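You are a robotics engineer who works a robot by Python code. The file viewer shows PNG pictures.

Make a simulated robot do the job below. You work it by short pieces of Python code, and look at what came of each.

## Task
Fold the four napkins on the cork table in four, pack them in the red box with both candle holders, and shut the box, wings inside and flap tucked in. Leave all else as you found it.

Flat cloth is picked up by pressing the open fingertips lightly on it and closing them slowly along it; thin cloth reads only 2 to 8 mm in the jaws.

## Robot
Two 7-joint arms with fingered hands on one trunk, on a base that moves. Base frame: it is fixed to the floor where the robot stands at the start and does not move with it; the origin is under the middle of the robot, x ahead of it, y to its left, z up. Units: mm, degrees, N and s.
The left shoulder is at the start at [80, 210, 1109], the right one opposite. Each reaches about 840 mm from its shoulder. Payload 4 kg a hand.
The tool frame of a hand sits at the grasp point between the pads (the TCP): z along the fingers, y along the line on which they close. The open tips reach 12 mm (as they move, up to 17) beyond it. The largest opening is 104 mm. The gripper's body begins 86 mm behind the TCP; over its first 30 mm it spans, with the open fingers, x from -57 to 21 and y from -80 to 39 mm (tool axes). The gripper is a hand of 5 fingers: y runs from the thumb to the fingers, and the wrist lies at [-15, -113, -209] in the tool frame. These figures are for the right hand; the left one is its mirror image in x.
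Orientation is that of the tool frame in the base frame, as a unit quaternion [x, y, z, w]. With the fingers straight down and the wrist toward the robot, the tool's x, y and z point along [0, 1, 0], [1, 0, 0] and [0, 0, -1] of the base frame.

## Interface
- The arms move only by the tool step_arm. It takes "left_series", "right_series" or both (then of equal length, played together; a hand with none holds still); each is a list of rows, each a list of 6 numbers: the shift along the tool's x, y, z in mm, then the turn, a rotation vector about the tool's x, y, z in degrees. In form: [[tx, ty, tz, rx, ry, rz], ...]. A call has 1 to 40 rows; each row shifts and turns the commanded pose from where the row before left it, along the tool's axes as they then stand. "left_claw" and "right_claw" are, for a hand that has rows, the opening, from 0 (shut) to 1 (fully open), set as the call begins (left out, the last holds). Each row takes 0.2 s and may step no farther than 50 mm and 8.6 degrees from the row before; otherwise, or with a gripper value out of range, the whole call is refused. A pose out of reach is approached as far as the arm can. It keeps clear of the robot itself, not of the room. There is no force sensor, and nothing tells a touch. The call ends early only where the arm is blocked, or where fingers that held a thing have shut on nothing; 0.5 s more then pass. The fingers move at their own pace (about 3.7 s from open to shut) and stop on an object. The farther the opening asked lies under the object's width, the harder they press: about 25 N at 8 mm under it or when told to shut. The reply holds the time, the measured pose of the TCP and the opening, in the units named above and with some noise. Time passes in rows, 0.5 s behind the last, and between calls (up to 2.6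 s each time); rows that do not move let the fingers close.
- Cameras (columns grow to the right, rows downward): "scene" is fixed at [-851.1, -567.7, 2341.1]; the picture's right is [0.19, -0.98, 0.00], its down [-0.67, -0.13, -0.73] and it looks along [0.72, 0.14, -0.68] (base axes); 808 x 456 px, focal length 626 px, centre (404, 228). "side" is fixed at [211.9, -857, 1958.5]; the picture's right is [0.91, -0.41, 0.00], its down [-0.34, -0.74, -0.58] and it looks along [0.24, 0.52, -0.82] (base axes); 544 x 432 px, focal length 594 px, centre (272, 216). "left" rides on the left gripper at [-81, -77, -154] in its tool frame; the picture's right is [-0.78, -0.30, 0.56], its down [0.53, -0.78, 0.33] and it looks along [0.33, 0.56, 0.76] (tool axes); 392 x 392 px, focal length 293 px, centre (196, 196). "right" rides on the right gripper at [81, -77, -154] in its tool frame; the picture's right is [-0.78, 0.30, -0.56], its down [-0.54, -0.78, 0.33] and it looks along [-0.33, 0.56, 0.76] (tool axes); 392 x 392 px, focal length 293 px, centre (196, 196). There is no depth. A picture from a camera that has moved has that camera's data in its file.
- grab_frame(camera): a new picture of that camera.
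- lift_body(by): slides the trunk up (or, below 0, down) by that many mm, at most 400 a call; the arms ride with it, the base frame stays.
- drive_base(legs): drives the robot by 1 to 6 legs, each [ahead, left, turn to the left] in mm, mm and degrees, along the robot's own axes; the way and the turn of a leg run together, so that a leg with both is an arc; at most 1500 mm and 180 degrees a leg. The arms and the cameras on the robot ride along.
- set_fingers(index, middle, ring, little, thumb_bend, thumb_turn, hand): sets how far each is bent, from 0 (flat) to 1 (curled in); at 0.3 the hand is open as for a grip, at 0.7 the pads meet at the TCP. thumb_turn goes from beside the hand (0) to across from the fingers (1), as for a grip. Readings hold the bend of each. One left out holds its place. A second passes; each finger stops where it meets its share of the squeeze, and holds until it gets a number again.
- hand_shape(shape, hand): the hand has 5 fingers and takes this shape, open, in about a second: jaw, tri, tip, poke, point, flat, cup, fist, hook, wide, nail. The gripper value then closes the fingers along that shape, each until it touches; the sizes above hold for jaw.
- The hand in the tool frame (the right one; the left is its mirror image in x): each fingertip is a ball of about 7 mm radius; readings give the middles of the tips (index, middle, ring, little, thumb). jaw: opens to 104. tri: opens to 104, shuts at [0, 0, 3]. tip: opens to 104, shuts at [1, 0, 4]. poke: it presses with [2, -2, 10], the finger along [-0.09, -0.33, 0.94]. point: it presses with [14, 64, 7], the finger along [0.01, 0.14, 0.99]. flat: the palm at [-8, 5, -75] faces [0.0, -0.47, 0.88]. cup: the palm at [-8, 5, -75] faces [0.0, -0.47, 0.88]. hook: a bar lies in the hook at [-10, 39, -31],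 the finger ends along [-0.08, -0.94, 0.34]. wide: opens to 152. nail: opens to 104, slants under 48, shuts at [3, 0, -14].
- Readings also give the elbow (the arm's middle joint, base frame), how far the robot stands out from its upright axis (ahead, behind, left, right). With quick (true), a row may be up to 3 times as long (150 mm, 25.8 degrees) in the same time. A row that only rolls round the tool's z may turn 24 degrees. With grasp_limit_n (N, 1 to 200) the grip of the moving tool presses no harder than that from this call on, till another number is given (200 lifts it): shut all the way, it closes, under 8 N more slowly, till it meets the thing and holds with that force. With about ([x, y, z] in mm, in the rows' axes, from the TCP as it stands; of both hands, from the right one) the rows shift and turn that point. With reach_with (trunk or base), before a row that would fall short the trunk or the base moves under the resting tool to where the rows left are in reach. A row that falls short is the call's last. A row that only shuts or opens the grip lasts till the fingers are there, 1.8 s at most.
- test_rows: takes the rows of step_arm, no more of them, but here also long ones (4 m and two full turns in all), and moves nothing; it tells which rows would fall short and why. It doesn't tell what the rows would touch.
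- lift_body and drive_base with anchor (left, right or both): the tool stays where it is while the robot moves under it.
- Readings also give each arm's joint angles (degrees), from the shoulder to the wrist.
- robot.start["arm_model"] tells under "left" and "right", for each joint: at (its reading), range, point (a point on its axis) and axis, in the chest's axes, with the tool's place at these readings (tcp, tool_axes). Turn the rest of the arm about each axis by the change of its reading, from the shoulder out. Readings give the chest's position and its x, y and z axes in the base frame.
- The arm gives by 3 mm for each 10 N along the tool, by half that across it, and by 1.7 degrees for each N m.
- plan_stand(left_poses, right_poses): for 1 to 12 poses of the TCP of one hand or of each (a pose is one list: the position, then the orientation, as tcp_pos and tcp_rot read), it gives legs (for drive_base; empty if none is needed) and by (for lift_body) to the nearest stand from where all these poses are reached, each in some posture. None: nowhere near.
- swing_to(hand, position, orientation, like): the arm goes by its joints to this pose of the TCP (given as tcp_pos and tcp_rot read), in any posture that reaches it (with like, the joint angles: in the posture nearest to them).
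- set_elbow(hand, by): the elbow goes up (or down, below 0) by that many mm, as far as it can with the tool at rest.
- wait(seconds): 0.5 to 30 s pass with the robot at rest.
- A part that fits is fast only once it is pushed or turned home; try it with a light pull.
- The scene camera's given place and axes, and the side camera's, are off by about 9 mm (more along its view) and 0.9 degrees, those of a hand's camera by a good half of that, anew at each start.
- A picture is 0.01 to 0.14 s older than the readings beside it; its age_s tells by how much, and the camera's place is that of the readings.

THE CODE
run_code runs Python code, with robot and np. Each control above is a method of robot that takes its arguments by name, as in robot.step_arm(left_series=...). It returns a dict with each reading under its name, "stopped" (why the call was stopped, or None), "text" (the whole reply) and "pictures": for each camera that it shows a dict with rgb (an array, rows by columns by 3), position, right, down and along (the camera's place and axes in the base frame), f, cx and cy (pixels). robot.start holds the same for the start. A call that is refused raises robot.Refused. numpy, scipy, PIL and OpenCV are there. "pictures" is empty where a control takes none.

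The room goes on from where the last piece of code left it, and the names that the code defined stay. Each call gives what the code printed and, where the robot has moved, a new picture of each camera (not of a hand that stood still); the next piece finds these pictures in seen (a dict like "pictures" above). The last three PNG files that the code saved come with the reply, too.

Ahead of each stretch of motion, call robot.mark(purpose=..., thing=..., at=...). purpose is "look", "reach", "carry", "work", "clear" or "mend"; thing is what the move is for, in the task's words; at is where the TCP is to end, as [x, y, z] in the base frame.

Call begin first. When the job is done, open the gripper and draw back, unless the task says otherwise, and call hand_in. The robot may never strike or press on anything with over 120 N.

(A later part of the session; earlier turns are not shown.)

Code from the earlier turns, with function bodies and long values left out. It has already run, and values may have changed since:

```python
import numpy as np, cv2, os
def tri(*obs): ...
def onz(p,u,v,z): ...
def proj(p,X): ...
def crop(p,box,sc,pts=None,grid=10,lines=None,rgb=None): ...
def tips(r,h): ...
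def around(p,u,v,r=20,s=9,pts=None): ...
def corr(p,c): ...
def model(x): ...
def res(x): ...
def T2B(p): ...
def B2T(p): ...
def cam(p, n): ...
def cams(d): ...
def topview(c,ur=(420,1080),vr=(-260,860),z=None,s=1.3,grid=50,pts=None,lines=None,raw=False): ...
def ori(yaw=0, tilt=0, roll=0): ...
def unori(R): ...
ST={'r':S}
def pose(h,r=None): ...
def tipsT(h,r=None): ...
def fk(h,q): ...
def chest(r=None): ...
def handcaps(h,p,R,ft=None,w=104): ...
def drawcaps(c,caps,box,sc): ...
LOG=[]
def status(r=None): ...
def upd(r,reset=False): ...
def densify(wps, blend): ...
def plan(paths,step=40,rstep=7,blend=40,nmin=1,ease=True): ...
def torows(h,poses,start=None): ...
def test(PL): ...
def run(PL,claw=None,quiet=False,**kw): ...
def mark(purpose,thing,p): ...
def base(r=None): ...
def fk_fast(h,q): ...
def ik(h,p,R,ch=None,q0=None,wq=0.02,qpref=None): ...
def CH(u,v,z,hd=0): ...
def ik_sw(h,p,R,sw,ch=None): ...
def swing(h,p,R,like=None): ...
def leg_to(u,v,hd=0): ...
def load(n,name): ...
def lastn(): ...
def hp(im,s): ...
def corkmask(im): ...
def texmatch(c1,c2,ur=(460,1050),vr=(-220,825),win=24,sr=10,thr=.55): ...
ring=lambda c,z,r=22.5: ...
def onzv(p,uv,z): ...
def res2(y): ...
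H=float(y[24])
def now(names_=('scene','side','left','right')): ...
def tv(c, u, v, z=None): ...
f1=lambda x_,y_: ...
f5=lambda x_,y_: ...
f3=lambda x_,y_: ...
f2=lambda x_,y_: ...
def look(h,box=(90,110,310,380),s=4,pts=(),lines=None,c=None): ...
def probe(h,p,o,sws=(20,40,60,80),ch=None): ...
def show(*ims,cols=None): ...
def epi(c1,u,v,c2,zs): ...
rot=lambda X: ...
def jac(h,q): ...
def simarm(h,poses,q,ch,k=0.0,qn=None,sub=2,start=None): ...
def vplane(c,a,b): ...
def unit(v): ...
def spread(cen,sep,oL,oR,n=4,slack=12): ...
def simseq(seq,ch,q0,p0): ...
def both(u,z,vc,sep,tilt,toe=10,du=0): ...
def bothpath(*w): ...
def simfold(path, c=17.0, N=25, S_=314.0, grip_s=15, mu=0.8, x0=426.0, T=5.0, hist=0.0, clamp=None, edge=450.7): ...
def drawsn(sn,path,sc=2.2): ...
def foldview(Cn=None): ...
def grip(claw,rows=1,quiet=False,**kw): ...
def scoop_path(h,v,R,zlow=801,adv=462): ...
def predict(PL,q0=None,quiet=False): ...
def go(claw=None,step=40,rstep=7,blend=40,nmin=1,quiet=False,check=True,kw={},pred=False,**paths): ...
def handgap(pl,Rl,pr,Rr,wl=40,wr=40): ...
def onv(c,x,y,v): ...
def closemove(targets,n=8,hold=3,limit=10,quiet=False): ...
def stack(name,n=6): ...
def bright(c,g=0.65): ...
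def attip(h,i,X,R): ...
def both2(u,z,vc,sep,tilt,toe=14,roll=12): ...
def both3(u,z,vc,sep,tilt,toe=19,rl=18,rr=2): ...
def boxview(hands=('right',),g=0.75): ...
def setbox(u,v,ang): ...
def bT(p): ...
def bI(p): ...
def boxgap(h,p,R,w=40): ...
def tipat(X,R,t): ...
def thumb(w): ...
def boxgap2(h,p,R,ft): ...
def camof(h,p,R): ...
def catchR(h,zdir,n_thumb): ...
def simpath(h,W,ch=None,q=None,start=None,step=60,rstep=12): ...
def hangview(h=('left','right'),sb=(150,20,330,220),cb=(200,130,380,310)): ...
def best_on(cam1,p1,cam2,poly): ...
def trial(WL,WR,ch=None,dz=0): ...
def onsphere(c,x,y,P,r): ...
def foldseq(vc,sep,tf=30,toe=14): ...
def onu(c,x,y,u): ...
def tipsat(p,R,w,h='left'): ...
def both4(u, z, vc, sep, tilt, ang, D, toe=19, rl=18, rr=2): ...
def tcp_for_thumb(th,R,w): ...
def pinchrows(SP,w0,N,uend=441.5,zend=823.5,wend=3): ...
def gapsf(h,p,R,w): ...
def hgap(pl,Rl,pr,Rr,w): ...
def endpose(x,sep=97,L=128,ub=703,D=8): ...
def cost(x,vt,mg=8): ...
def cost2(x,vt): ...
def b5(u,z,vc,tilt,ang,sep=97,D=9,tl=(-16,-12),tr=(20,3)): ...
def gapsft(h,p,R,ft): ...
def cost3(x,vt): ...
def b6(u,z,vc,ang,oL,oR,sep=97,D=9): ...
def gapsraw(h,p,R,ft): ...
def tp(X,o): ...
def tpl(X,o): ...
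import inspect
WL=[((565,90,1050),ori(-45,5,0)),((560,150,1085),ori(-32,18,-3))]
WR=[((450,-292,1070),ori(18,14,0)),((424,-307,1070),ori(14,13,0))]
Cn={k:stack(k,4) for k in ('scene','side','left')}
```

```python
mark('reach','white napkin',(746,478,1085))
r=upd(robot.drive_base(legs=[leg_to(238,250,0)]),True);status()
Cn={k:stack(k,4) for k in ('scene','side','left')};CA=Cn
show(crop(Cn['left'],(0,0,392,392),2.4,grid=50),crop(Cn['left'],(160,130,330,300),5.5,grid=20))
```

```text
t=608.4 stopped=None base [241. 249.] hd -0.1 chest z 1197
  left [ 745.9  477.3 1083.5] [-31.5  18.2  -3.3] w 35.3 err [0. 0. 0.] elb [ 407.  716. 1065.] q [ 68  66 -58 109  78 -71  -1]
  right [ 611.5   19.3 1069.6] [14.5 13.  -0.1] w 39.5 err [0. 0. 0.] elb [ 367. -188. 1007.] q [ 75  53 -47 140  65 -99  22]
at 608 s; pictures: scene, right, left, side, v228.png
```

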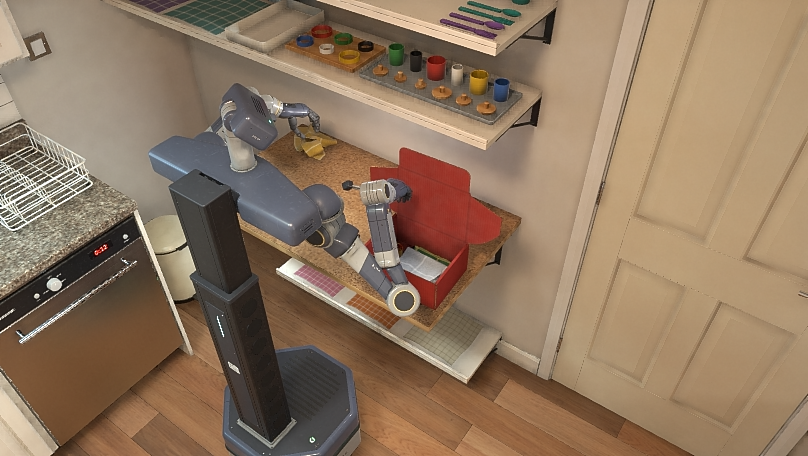

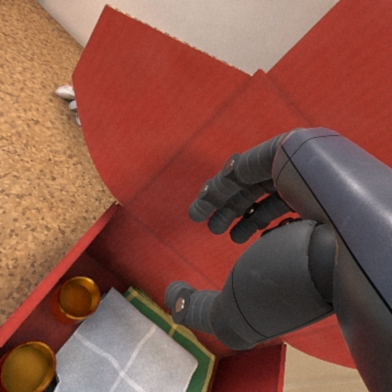

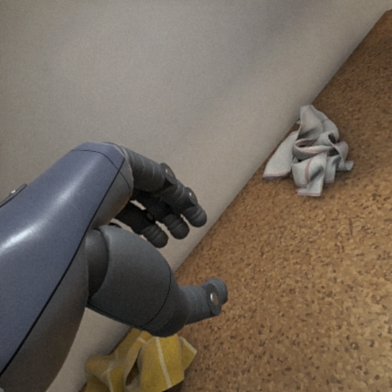

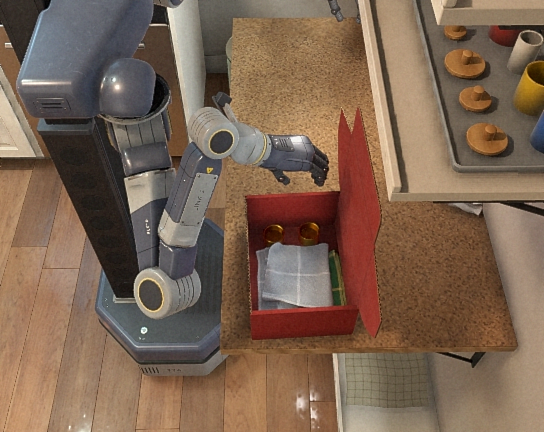

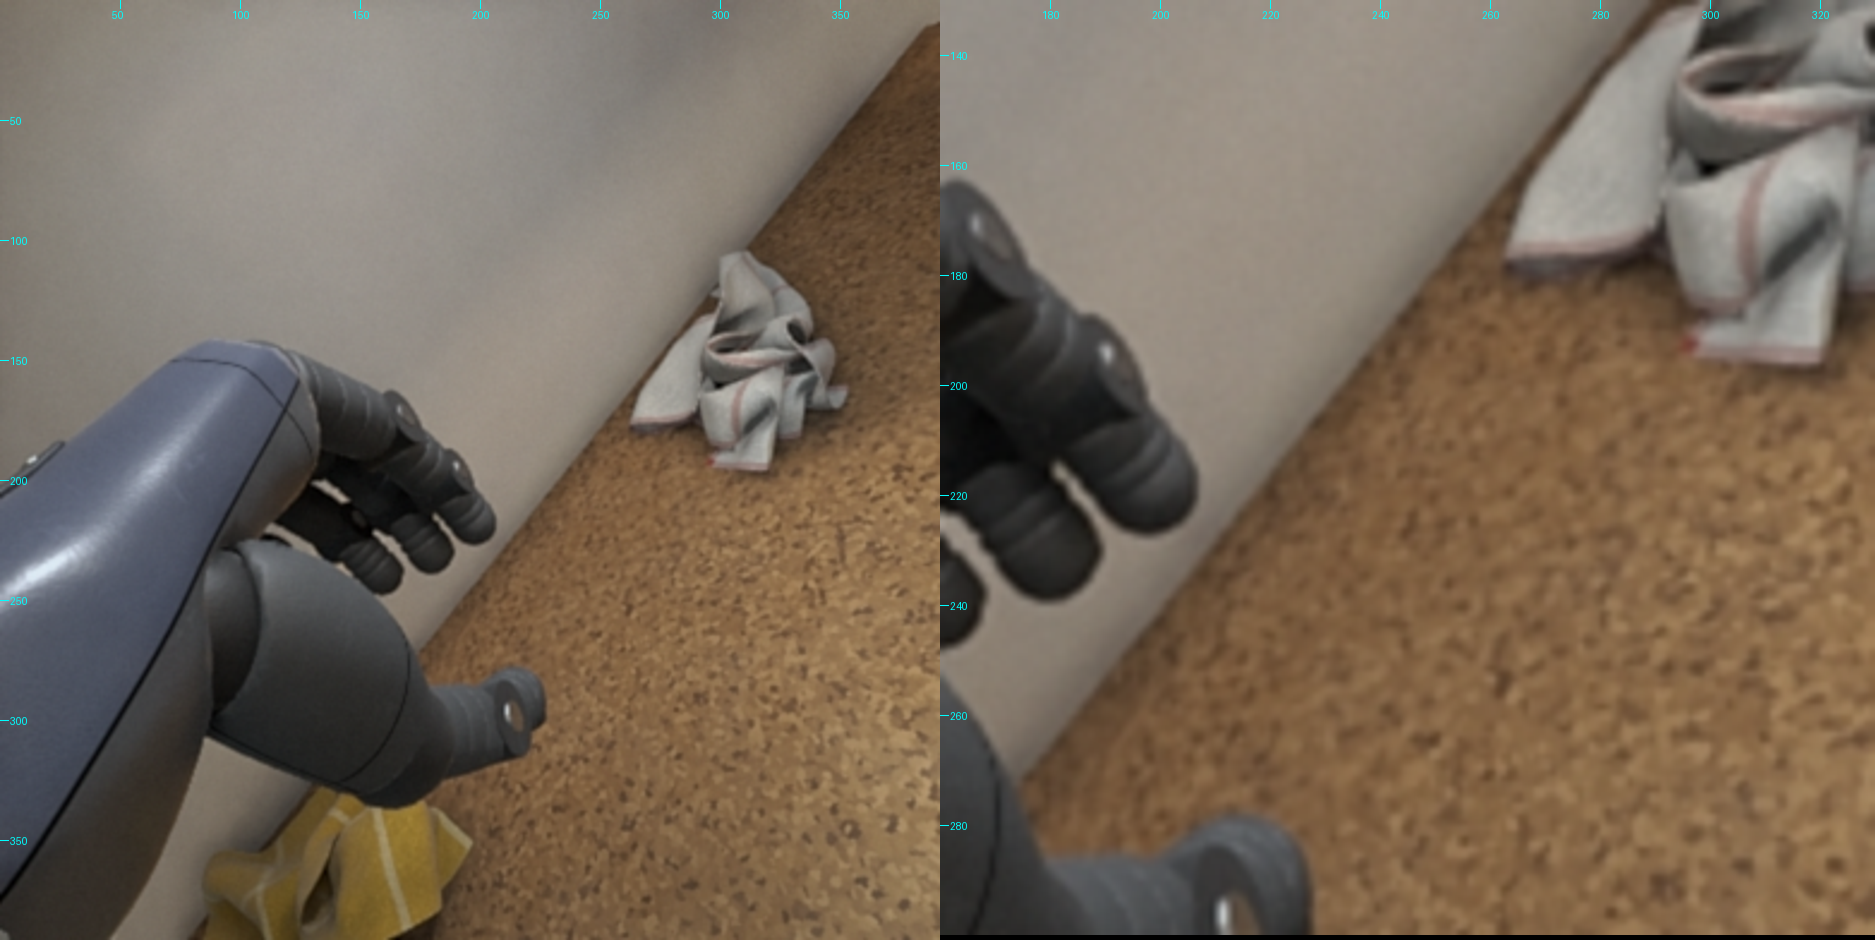

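```python
c=stack('left',8);CA=c
show(crop(bright(c,0.85),(250,95,365,210),9,grid=10),topview(c,(860,1070),(60,340),z=H+5,s=3.7,grid=20))
for p in [(296.5,192),(320.5,195),(263,177),(352,163),(351,170),(297,186),(306,186)]: print(p,onz(c,*p,H+2),onz(c,*p,H+12))
```

```text
scaled 0.961
(296.5, 192) [933.8 287.6 821.3] [925.4 292.4 831.3]
(320.5, 195) [890.5 278.7 821.3] [883.2 283.8 831.3]
(263, 177) [1024.6  280.   821.3] [1013.8  285.   831.3]
(352, 163) [879.2 205.4 821.3] [872.2 212.3 831.3]
(351, 170) [872.9 219.  821.3] [866.  225.6 831.3]
(297, 186) [941.2 276.1 821.3] [932.6 281.2 831.3]
(306, 186) [925.3 270.8 821.3] [917.1 276.1 831.3]
at 608 s; pictures: v229.png
```

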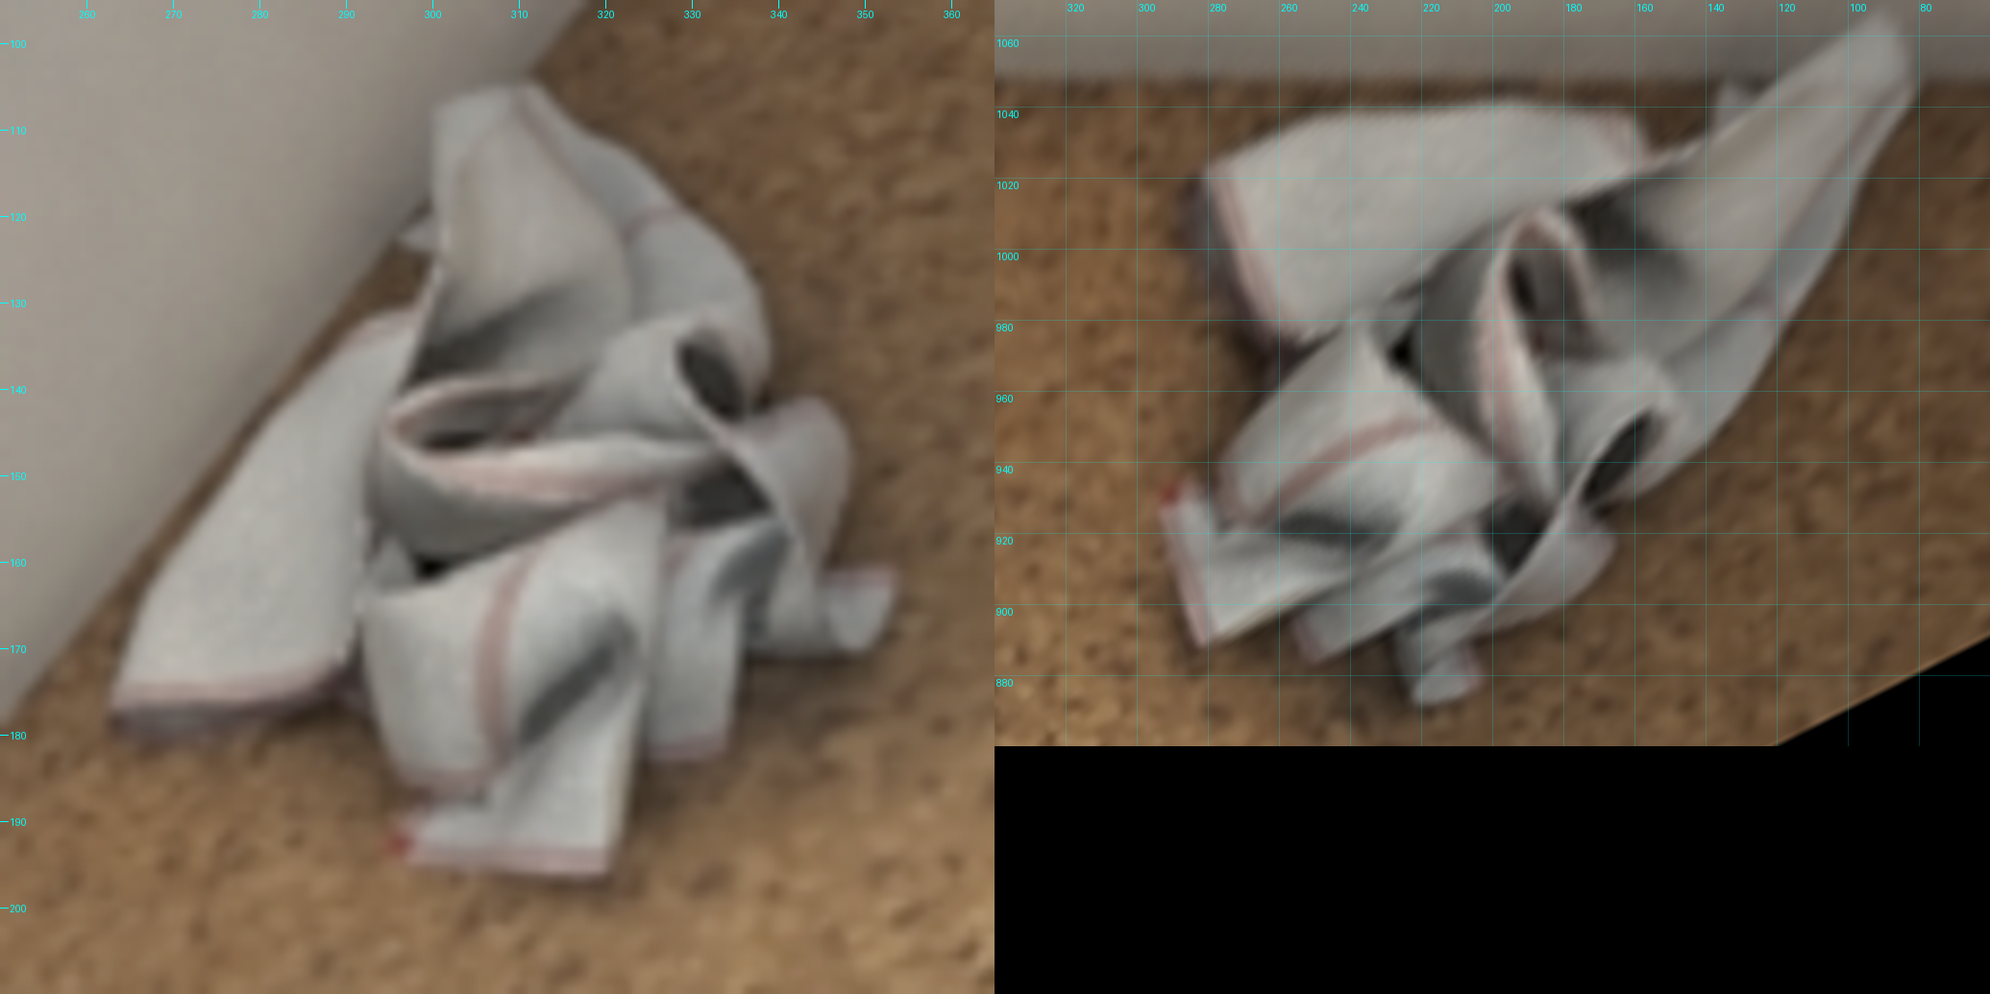

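```python
tgt=np.array([930,289,826.])
for p,o in [((868,350,925),(-28,18,0)),((875,335,915),(-20,20,0)),((880,330,905),(-15,20,0)),((870,345,915),(-35,18,0))]:
    cc=camof('left',p,ori(*o));Qs,E,mg,err=simpath('left',[(p,ori(*o))])
    print(p,o,proj(cc,tgt).round(0),'dist %.0f'%np.linalg.norm(cc['position']-tgt),Qs[-1].round(0),E[-1].round(0),mg.min().round(0),round(err,1),'tips',[tuple(proj(cc,t).round(0)) for t in tipsat(p,ori(*o),35)])
```

```text
(868, 350, 925) (-28, 18, 0) [267. 218.] dist 307 [ 39.  55. -73.  85.  43. -47.  12.] [ 498.  631. 1019.] 41.0 0.0 tips [(np.float64(196.0), np.float64(215.0)), (np.float64(177.0), np.float64(228.0)), (np.float64(212.0), np.float64(288.0))]
(875, 335, 915) (-20, 20, 0) [269. 228.] dist 289 [ 35.  52. -73.  86.  26. -48.  28.] [ 500.  611. 1005.] 39.0 0.0 tips [(np.float64(196.0), np.float64(215.0)), (np.float64(177.0), np.float64(228.0)), (np.float64(212.0), np.float64(288.0))]
(880, 330, 905) (-15, 20, 0) [268. 228.] dist 275 [ 32.  50. -73.  84.  18. -50.  36.] [ 505.  599. 1000.] 39.0 0.0 tips [(np.float64(196.0), np.float64(215.0)), (np.float64(177.0), np.float64(228.0)), (np.float64(212.0), np.float64(288.0))]
(870, 345, 915) (-35, 18, 0) [251. 221.] dist 301 [ 39.  55. -72.  81.  55. -44.  -3.] [ 499.  630. 1020.] 41.0 0.0 tips [(np.float64(196.0), np.float64(215.0)), (np.float64(177.0), np.float64(228.0)), (np.float64(212.0), np.float64(288.0))]
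at 608 s; pictures: none, as the robot has not moved
```

```python
mark('reach','white napkin',(885,328,900))
go(left=[((885,328,900),ori(-20,20,0))],pred=True)
c=stack('left',8);CB=c
show(crop(bright(c,0.85),(190,110,370,290),5.5,grid=10),topview(c,(860,1070),(80,350),z=H+5,s=3.7,grid=20))
```

```text
pred left q [ 33  51 -72  82  25 -45  27] elb [ 504.  601. 1000.] counter gap 203 table/box gap 108 margins [ 41  59  74  39  89  46 145] max j6 -45 min j2 51
t=610.7 stopped=None base [241. 249.] hd -0.1 chest z 1196
  left [884.2 326.7 900.2] [-19.9  19.7   0.2] w 35.3 err [-0.8 -1.3  0.2] elb [501. 598. 998.] q [ 33  50 -71  82  25 -46  27]
  right [ 610.6   18.  1069.5] [14.4 13.1  0. ] w 39.5 err [-0.8 -1.3 -0.1] elb [ 366. -189. 1007.] q [ 75  54 -47 140  66 -99  22]
at 611 s; pictures: scene, left, side, v230.png
```

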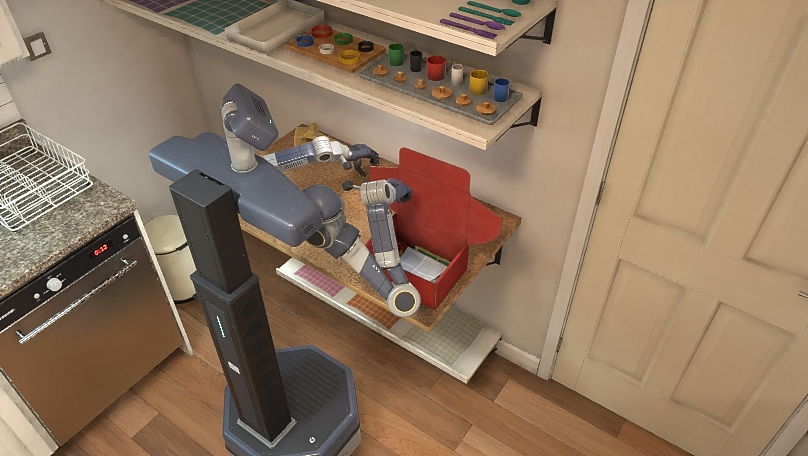

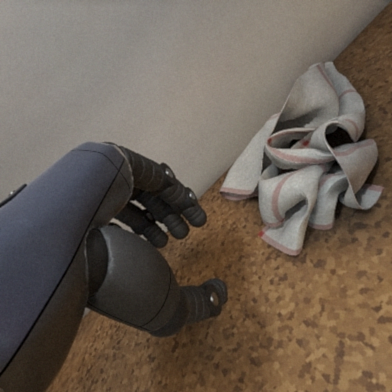

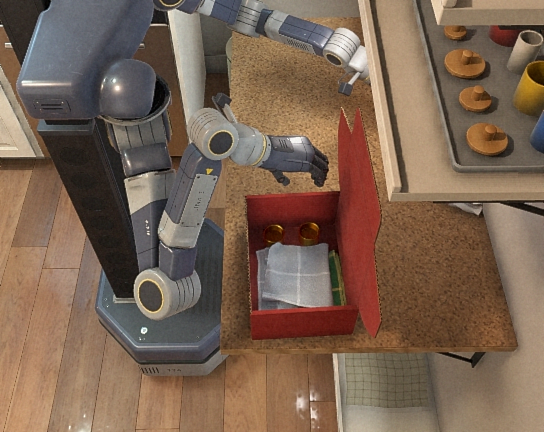

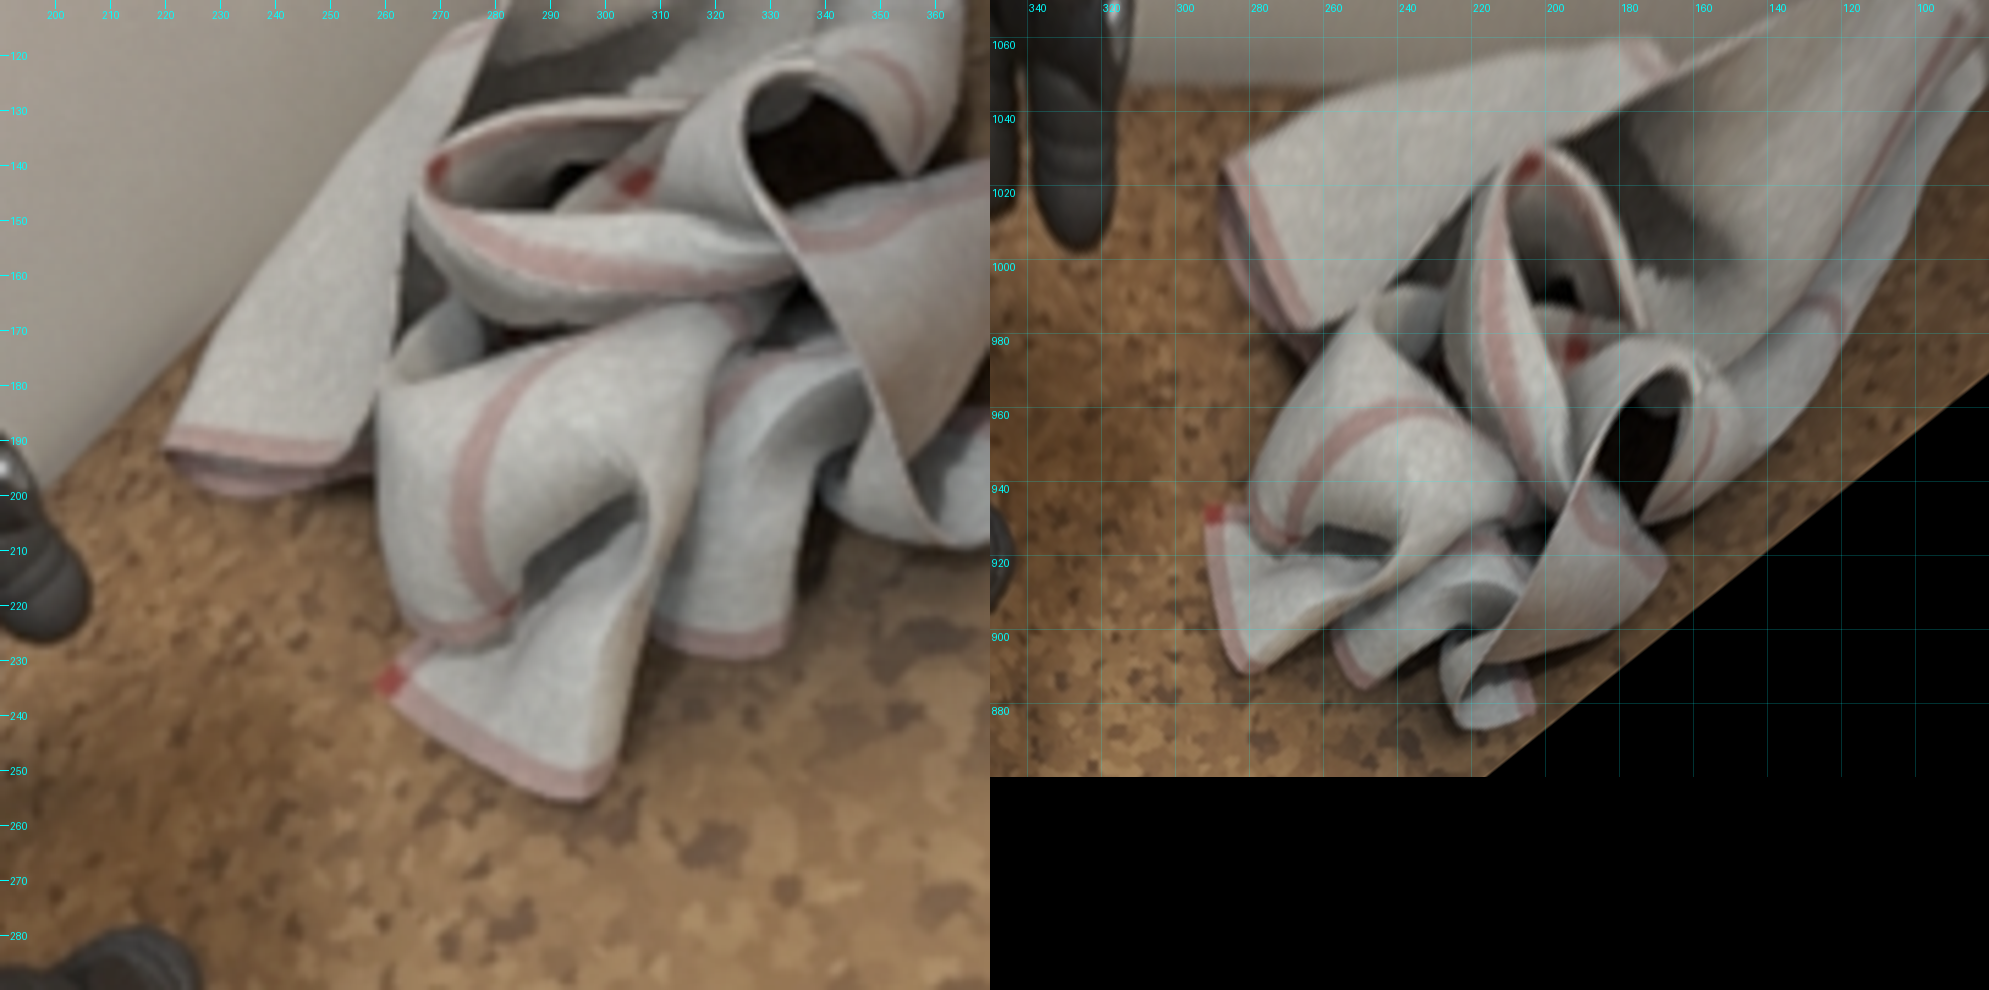

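```python
print(tri((CA,296.3,192),(CB,261,233.8)),tri((CA,320.3,195.5),(CB,297,254.5)),tri((CA,263,177.5),(CB,220,192)),tri((CA,296,144.5),(CB,269.5,141)),tri((CA,305,186),(CB,281,222)))
show(crop(bright(CB,0.85),(245,195,325,270),12,grid=10),crop(bright(CA,0.85),(285,165,330,205),22,grid=10))
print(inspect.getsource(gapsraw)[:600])
```

```text
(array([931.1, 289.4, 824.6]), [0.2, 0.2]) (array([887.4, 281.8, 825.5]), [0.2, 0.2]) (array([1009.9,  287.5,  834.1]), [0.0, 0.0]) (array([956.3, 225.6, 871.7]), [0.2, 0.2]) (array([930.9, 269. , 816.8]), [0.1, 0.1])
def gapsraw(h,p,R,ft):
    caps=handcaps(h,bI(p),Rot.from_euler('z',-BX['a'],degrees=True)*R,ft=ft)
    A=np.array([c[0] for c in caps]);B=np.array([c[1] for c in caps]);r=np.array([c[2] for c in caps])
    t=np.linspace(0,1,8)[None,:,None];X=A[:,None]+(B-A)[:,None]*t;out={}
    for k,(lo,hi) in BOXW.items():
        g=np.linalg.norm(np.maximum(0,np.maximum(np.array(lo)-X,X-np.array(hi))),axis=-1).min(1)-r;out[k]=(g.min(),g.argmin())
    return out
at 611 s; pictures: v231.png
```

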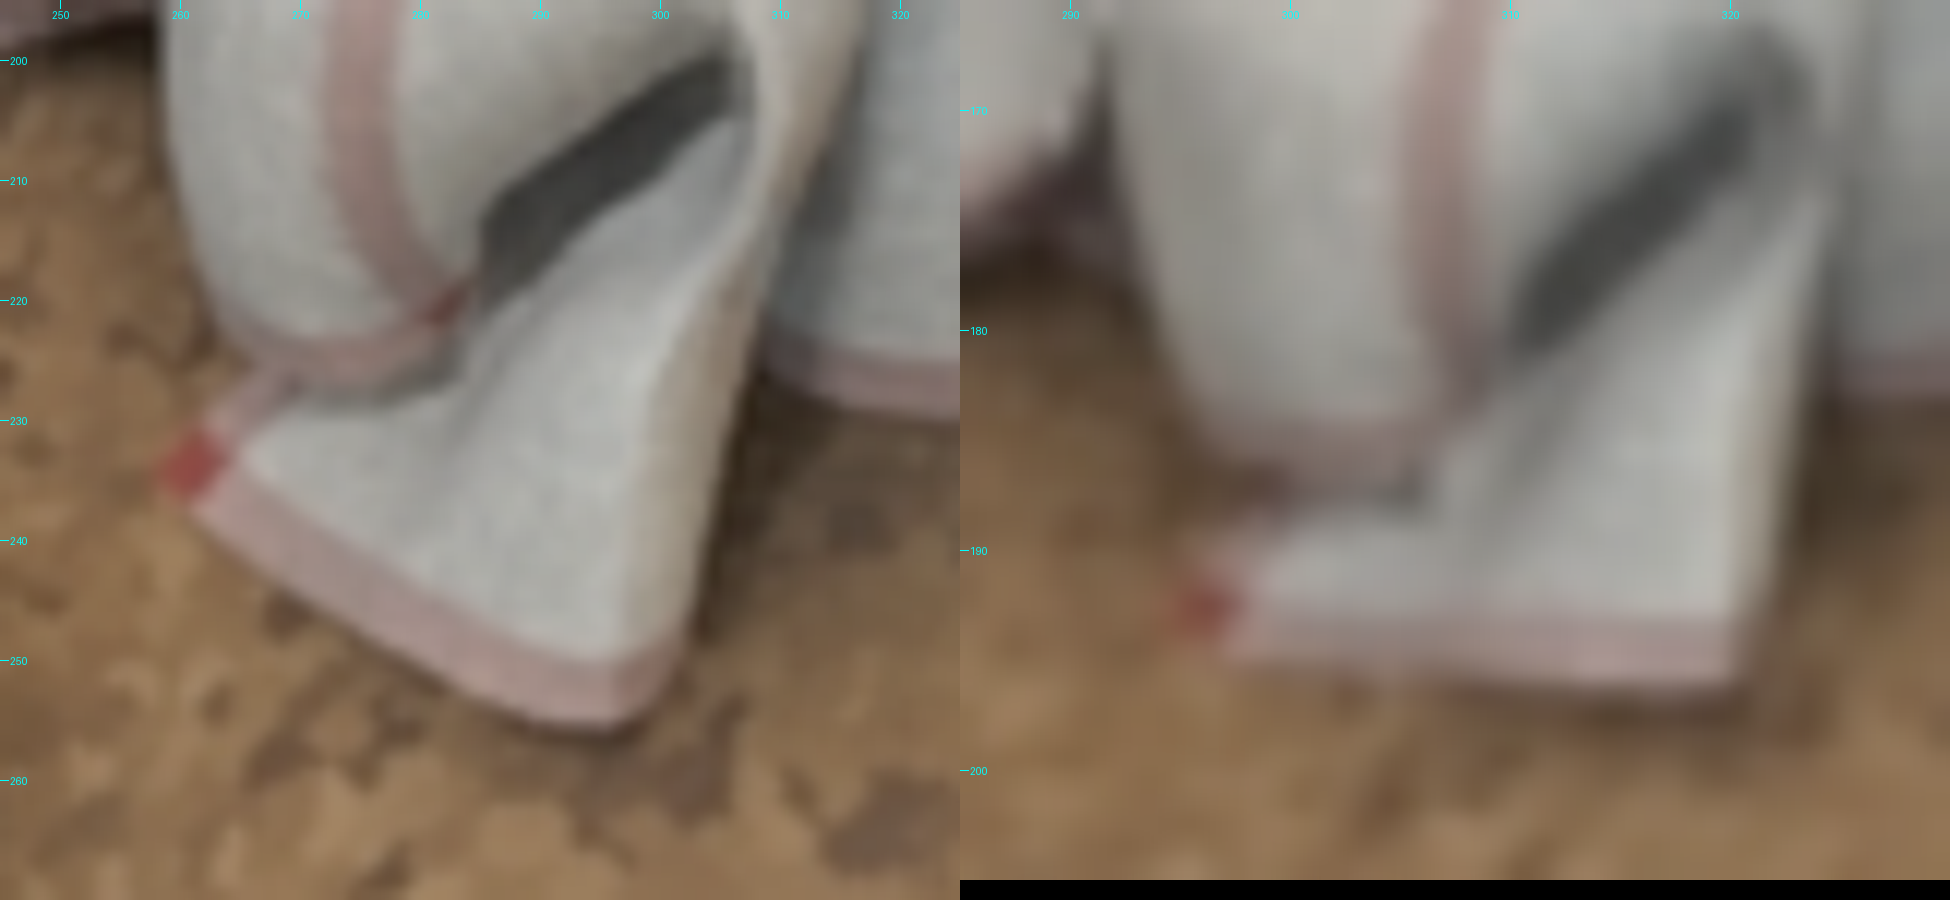

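```python
for r in LOG:
    if 30<r['clock']<200:
        b=r['robot x, y, heading'];cp,_=chest(r)
        s='%.0f z%.0f'%(r['clock'],cp[2])
        for h in ('left','right'):
            p,R=pose(h,r);s+=' | %s %s %s w%.1f'%(h[0],p.round(0).astype(int),unori(R).round(0).astype(int),r[h+'_grip_width'])
        print(s.replace('  ',' '),(r['stopped'] or '')[:30])
```

```text
34 z1210 | l [ 569 789 1011] [-15 10  0] w103.7 | r [876 511 888] [38 10 0] w60.1 
36 z1210 | l [ 569 789 1011] [-15 10  0] w103.7 | r [874 511 842] [56 10 0] w60.1 
37 z1210 | l [ 569 789 1011] [-15 10  0] w103.7 | r [874 511 842] [56 10 0] w40.5 
43 z1209 | l [ 569 788 1011] [-15 10  0] w103.7 | r [637 35 845] [ 0 10 0] w39.9 
44 z1209 | l [ 569 788 1011] [-15 10  0] w103.7 | r [637 35 846] [ 0 10 0] w56.9 
47 z1209 | l [ 569 788 1011] [-15 10  0] w103.7 | r [ 608 200 1011] [15 15 0] w57.3 
48 z1209 | l [ 454 816 1011] [-15 10  0] w103.7 | r [ 491 227 1010] [15 15 0] w57.3 
50 z1279 | l [ 454 816 1080] [-15 10  0] w103.7 | r [ 491 227 1080] [15 15 0] w57.3 
52 z1279 | l [650 802 858] [-18  0  0] w37.0 | r [ 490 227 1081] [15 15 0] w57.3 
54 z1279 | l [651 799 832] [-18  0  0] w37.2 | r [ 490 227 1081] [15 15 0] w57.3 
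56 z1279 | l [651 800 832] [-18  0  0] w0.0 | r [ 491 227 1080] [15 15 0] w57.3 
58 z1279 | l [669 791 844] [-18  0  0] w39.9 | r [ 491 227 1080] [15 15 0] w57.3 
59 z1279 | l [670 792 832] [-18  0  0] w43.0 | r [ 490 226 1080] [15 15 0] w57.3 
61 z1279 | l [672 791 832] [-18  1  0] w23.5 | r [ 491 226 1080] [15 15 0] w57.3 
62 z1279 | l [671 792 833] [-18  0  0] w18.7 | r [ 491 227 1080] [15 15 0] w57.3 stopped in row 3 (left hand): 
63 z1279 | l [671 792 833] [-18  0  0] w9.7 | r [ 491 227 1080] [15 15 0] w57.3 
65 z1279 | l [671 792 833] [-18  0  0] w0.0 | r [ 491 227 1080] [15 15 0] w57.3 
66 z1279 | l [668 789 858] [-18  0  0] w0.0 | r [ 491 227 1080] [15 15 0] w57.3 
70 z1278 | l [734 664 904] [-40  0  0] w55.2 | r [ 491 227 1080] [15 15 0] w57.3 
72 z1278 | l [734 662 853] [-40 -5  0] w55.2 | r [ 491 227 1080] [15 15 0] w57.3 
75 z1278 | l [734 662 853] [-40 -5  0] w0.0 | r [ 491 227 1080] [15 15 0] w57.3 
76 z1279 | l [723 652 923] [-40  0  0] w0.0 | r [ 491 227 1080] [15 15 0] w57.3 
80 z1279 | l [ 615 479 1200] [-35 20  0] w0.0 | r [ 535 250 1030] [ 0 10 60] w47.0 
81 z1279 | l [ 615 479 1200] [-35 20  0] w0.0 | r [ 535 250 1030] [ 0 10 60] w47.0 
86 z1279 | l [ 615 480 1200] [ 5 20 0] w0.0 | r [ 596 409 1036] [-33  0 64] w32.1 
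86 z1279 | l [ 615 480 1200] [ 5 20 0] w0.0 | r [ 596 409 1036] [-33  0 64] w32.1 
88 z1278 | l [ 615 480 1200] [ 5 20 0] w0.0 | r [642 475 991] [-33  0 64] w32.1 
90 z1278 | l [ 615 480 1200] [ 5 20 0] w0.0 | r [642 475 991] [-33  0 64] w0.0 
95 z1279 | l [ 601 495 1125] [-15 12  0] w0.0 | r [ 590 334 1025] [-23  2 62] w0.0 
97 z1279 | l [ 601 495 1125] [-15 12  0] w31.3 | r [ 590 334 1025] [-23  2 62] w0.0 
100 z1278 | l [ 561 590 1030] [ 0 10 -55] w31.3 | r [ 620 334 1236] [30 25 5] w0.0 
101 z1278 | l [ 561 589 1030] [ 0 10 -55] w31.3 | r [ 620 334 1235] [30 25 5] w0.0 
105 z1278 | l [ 561 589 1030] [ 0 10 -55] w31.3 | r [ 620 334 1235] [30 25 5] w0.0 
108 z1279 | l [ 656 505 1046] [-10  5 -62] w31.3 | r [ 620 334 1235] [30 25 5] w0.0 
109 z1279 | l [ 656 505 1045] [-10  5 -62] w31.3 | r [ 620 334 1235] [30 25 5] w0.0 
110 z1279 | l [ 656 505 1045] [-10  5 -62] w31.3 | r [ 620 334 1235] [30 25 5] w0.0 
110 z1279 | l [ 656 505 1045] [-10  5 -62] w31.3 | r [ 620 334 1235] [30 25 5] w0.0 
111 z1279 | l [ 656 505 1045] [-10  5 -62] w31.3 | r [ 620 334 1235] [30 25 5] w0.0 
111 z1279 | l [ 656 505 1045] [-10  5 -62] w31.3 | r [ 620 334 1235] [30 25 5] w0.0 
112 z1279 | l [ 656 505 1045] [-10  5 -62] w31.3 | r [ 620 334 1235] [30 25 5] w0.0 
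114 z1279 | l [656 383 988] [-12  1 -64] w25.8 | r [ 620 334 1235] [30 25 5] w0.0 
115 z1279 | l [647 341 967] [-12  1 -64] w25.8 | r [ 620 334 1235] [30 25 5] w0.0 
117 z1279 | l [647 340 968] [-12  1 -64] w0.0 | r [ 620 334 1235] [30 25 5] w0.0 
120 z1279 | l [ 590 519 1164] [-12 15  0] w0.0 | r [ 590 261 1166] [12 15 0] w0.0 
121 z1279 | l [ 590 519 1165] [-12 15  0] w0.0 | r [ 590 261 1166] [12 15 0] w0.0 
123 z1279 | l [ 433 525 1165] [-12 15  0] w0.0 | r [ 433 266 1166] [12 15 0] w0.0 
126 z1114 | l [ 433 525 1000] [-12 15  0] w0.0 | r [ 433 267 1001] [12 15 0] w0.0 
129 z1114 | l [680 524 867] [-14 25  0] w0.0 | r [681 258 868] [14 25 0] w0.0 
131 z1114 | l [709 526 864] [-14 25  0] w0.0 | r [709 258 865] [14 25 0] w0.0 
135 z1113 | l [452 525 848] [-14 33  0] w0.0 | r [453 258 848] [14 33 0] w0.0 
140 z1113 | l [570 526 975] [-14 35  0] w0.0 | r [571 257 975] [14 35 0] w0.0 
143 z1114 | l [713 525 859] [-14 25  0] w0.0 | r [726 257 838] [14 15 0] w0.0 
145 z1114 | l [713 526 859] [-14 25  0] w0.0 | r [726 257 840] [14 15 0] w46.0 
147 z1113 | l [713 526 859] [-14 25  0] w0.0 | r [716 262 885] [10 5 0] w45.4 
148 z1113 | l [713 526 859] [-14 25  0] w0.0 | r [709 263 833] [4 0 0] w45.4 
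150 z1113 | l [713 526 859] [-14 25  0] w0.0 | r [708 263 833] [4 0 0] w20.4 stopped in row 1 (right hand):
152 z1113 | l [713 526 859] [-14 25  0] w0.0 | r [708 263 833] [4 0 0] w48.3 
152 z1113 | l [713 526 859] [-14 25  0] w0.0 | r [709 263 833] [4 0 0] w47.0 
153 z1113 | l [712 526 859] [-14 25  0] w0.0 | r [709 263 834] [4 0 0] w46.2 
154 z1113 | l [713 526 859] [-14 25  0] w0.0 | r [709 263 833] [4 0 0] w23.7 
155 z1113 | l [719 526 847] [-14 25  0] w0.0 | r [707 263 857] [4 0 0] w19.3 
156 z1113 | l [719 526 847] [-14 25  0] w33.6 | r [707 263 856] [4 0 0] w32.3 
160 z1113 | l [408 531 835] [-12 45  0] w33.6 | r [409 258 835] [12 45 0] w32.3 
163 z1113 | l [469 524 854] [-12 44  0] w37.8 | r [469 262 853] [12 44 0] w39.5 
165 z1113 | l [475 525 857] [-12 45  0] w31.3 | r [475 261 857] [12 45 0] w31.7 
168 z1113 | l [475 525 857] [-12 45  0] w0.0 | r [475 261 857] [12 45 0] w0.0 
170 z1113 | l [454 528 821] [-12 45  0] w32.5 | r [454 259 820] [12 45 0] w34.4 
172 z1113 | l [444 528 829] [-12 45  0] w0.0 | r [445 260 830] [12 45 0] w0.0 
174 z1113 | l [439 527 873] [-12 45  0] w0.0 | r [439 259 872] [12 45 0] w0.0 stopped in row 6 (left hand): 
176 z1113 | l [438 472 873] [-12 45  0] w0.0 | r [439 205 872] [12 45 0] w0.0 
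178 z1113 | l [ 408 485 1091] [-12 35  0] w0.0 | r [ 407 219 1090] [12 35 0] w0.0 
180 z1112 | l [ 412 485 1138] [-12 35  0] w0.0 | r [ 412 219 1138] [12 35 0] w0.0 
181 z1112 | l [ 412 485 1138] [-12 35  0] w0.0 | r [ 412 219 1138] [12 35 0] w0.0 
183 z1113 | l [ 412 485 1039] [-12 33  0] w0.0 | r [ 412 219 1040] [12 33 0] w0.0 
188 z1113 | l [709 484 868] [-14 25  0] w0.0 | r [708 219 868] [14 25 0] w0.0 
192 z1113 | l [501 485 868] [-12 38  0] w0.0 | r [499 220 868] [12 38 0] w0.0 
194 z1113 | l [435 485 834] [-12 38  0] w0.0 | r [433 220 834] [12 38 0] w0.0 
198 z1113 | l [573 218 864] [-20 -12  0] w30.7 | r [436 219 813] [12 45 0] w54.4 
200 z1113 | l [573 218 864] [-20 -12  0] w30.7 | r [461 220 814] [12 45 0] w54.4
at 611 s; pictures: none, as the robot has not moved
```

```python
R=ori(5,8,0);P=np.array([896,269,833.5])
print(tipsat(P,R,21).round(1))
show(crop(bright(CB,0.85),(225,165,345,285),7,pts=list(tipsat(P,R,21)),grid=10))
mark('reach','white napkin',P)
go(left=[((893,277,868),ori(0,11,0)),((895,270,846),R)],claw={'left':0.2},pred=True,step=[35,18],blend=20)
c=stack('left',6);CC=c
show(crop(bright(c,0.85),(130,150,330,330),5.5,pts=list(tipsat(P,R,21))+[(887.4,281.8,825.5),(931,289.4,824.6)],grid=10))
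```

```text
[[914.4 264.6 831.5]
 [912.9 281.5 831.5]
 [878.2 267.4 827.5]]
 pred left q [  5  54 -62  61   8 -66  59] elb [ 556.  498. 1010.] counter gap 320 table/box gap 104 margins [ 77  70  77  59 142  49 113] max j6 -48 min j2 50
t=612.5 stopped=None base [241. 249.] hd -0.1 chest z 1196
  left [894.6 268.5 846.4] [5.2 8.1 0.3] w 19.7 err [-0.4 -1.5  0.4] elb [ 553.  497. 1008.] q [  5  53 -61  62   7 -66  58]
  right [ 610.9   17.4 1069.3] [14.4 13.1  0. ] w 39.5 err [-0.6 -1.9 -0.3] elb [ 366. -189. 1007.] q [ 75  54 -47 140  66 -99  22]
at 613 s; pictures: scene, left, side, v232.png, v233.png
```

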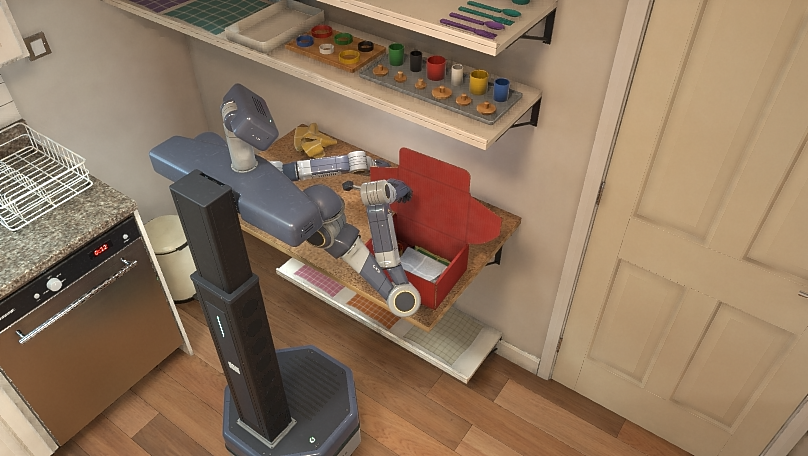

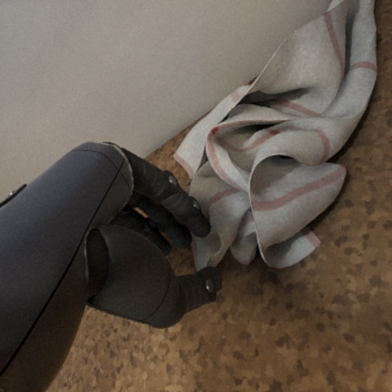

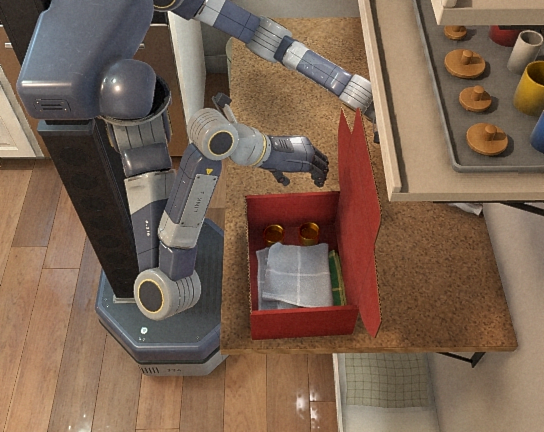

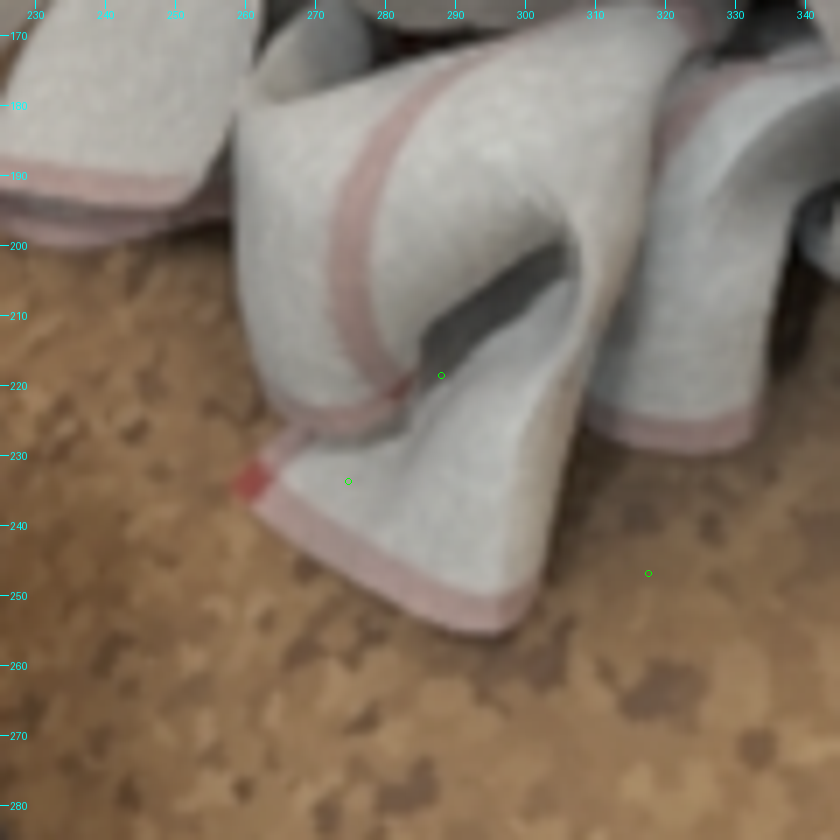

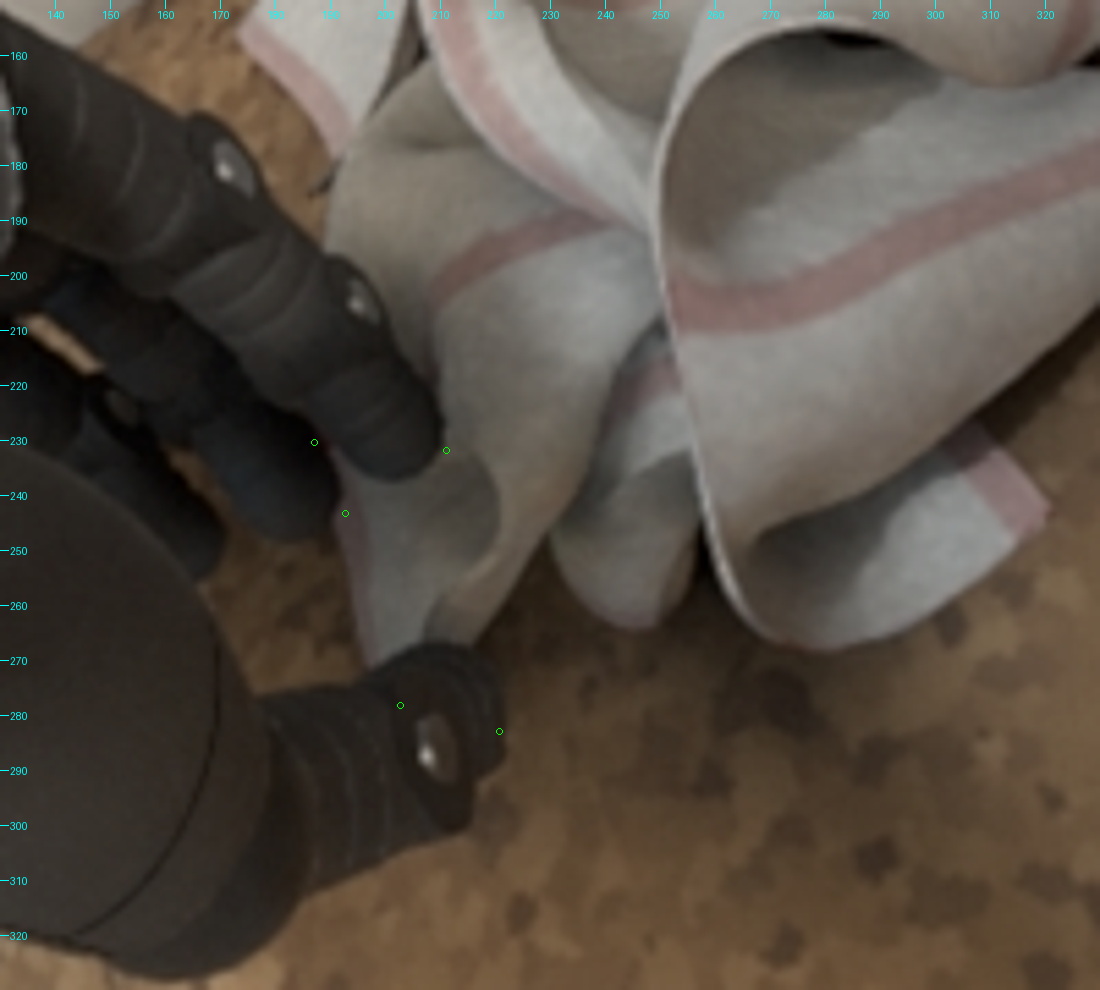

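```python
rid=np.array([(298,250),(300.5,238),(303,226),(307,215),(310,203),(312,190),(314,178)],float)
for px in [(214,263),(221,252),(227,243),(231,232)]:
    best=None
    for z in np.arange(820,865,.5):
        X=onz(CC,*px,z);q=proj(CB,X);d=abs(q[0]-np.interp(q[1],rid[::-1,1],rid[::-1,0]))
        if best is None or d<best[0]:best=(d,X,q)
    print(px,best[1],best[2].round(0),round(best[0],1))
```

```text
(214, 263) [897.4 273.8 820. ] [299. 244.] 0.1
(221, 252) [902.9 266.3 820. ] [302. 234.] 0.2
(227, 243) [907.4 260.  820. ] [303. 226.] 0.4
(231, 232) [902.9 246.9 837.5] [309. 206.] 0.0
at 613 s; pictures: none, as the robot has not moved
```

```python
R=ori(5,8,0)
go(left=[((897,267.5,833),R)],quiet=True)
closemove({'left':((897,267.5,833.5),R)},n=3,hold=3,limit=10)
mark('carry','white napkin',(885,282,880))
go(left=[((892,272,860),R),((880,288,895),ori(0,12,0))],step=[14,25])
c=stack('left',4)
show(crop(bright(c,0.85),(100,100,392,392),3.6,grid=20))
```

```text
t=615.7 stopped=None base [241. 249.] hd -0.1 chest z 1196
  left [897.  265.9 835. ] [5.  8.3 0.3] w 0.0 err [-0.  -1.6  1.5] elb [ 555.  495. 1009.] q [  4  53 -63  60   7 -64  60]
  right [ 610.7   17.4 1069.4] [14.4 13.1  0. ] w 39.5 err [-0.8 -1.9 -0.2] elb [ 367. -189. 1007.] q [ 75  54 -47 140  66 -99  22]
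t=617.4 stopped=None base [241. 249.] hd -0.1 chest z 1196
  left [879.1 286.7 895.7] [-0.  12.1  0.3] w 0.0 err [-0.9 -1.3  0.7] elb [ 541.  531. 1003.] q [ 13  52 -63  77   8 -69  52]
  right [ 611.    17.6 1069.4] [14.4 13.1  0. ] w 39.5 err [-0.4 -1.7 -0.2] elb [ 367. -189. 1007.] q [ 75  54 -47 140  66 -99  22]
at 617 s; pictures: scene, left, side, v234.png
```

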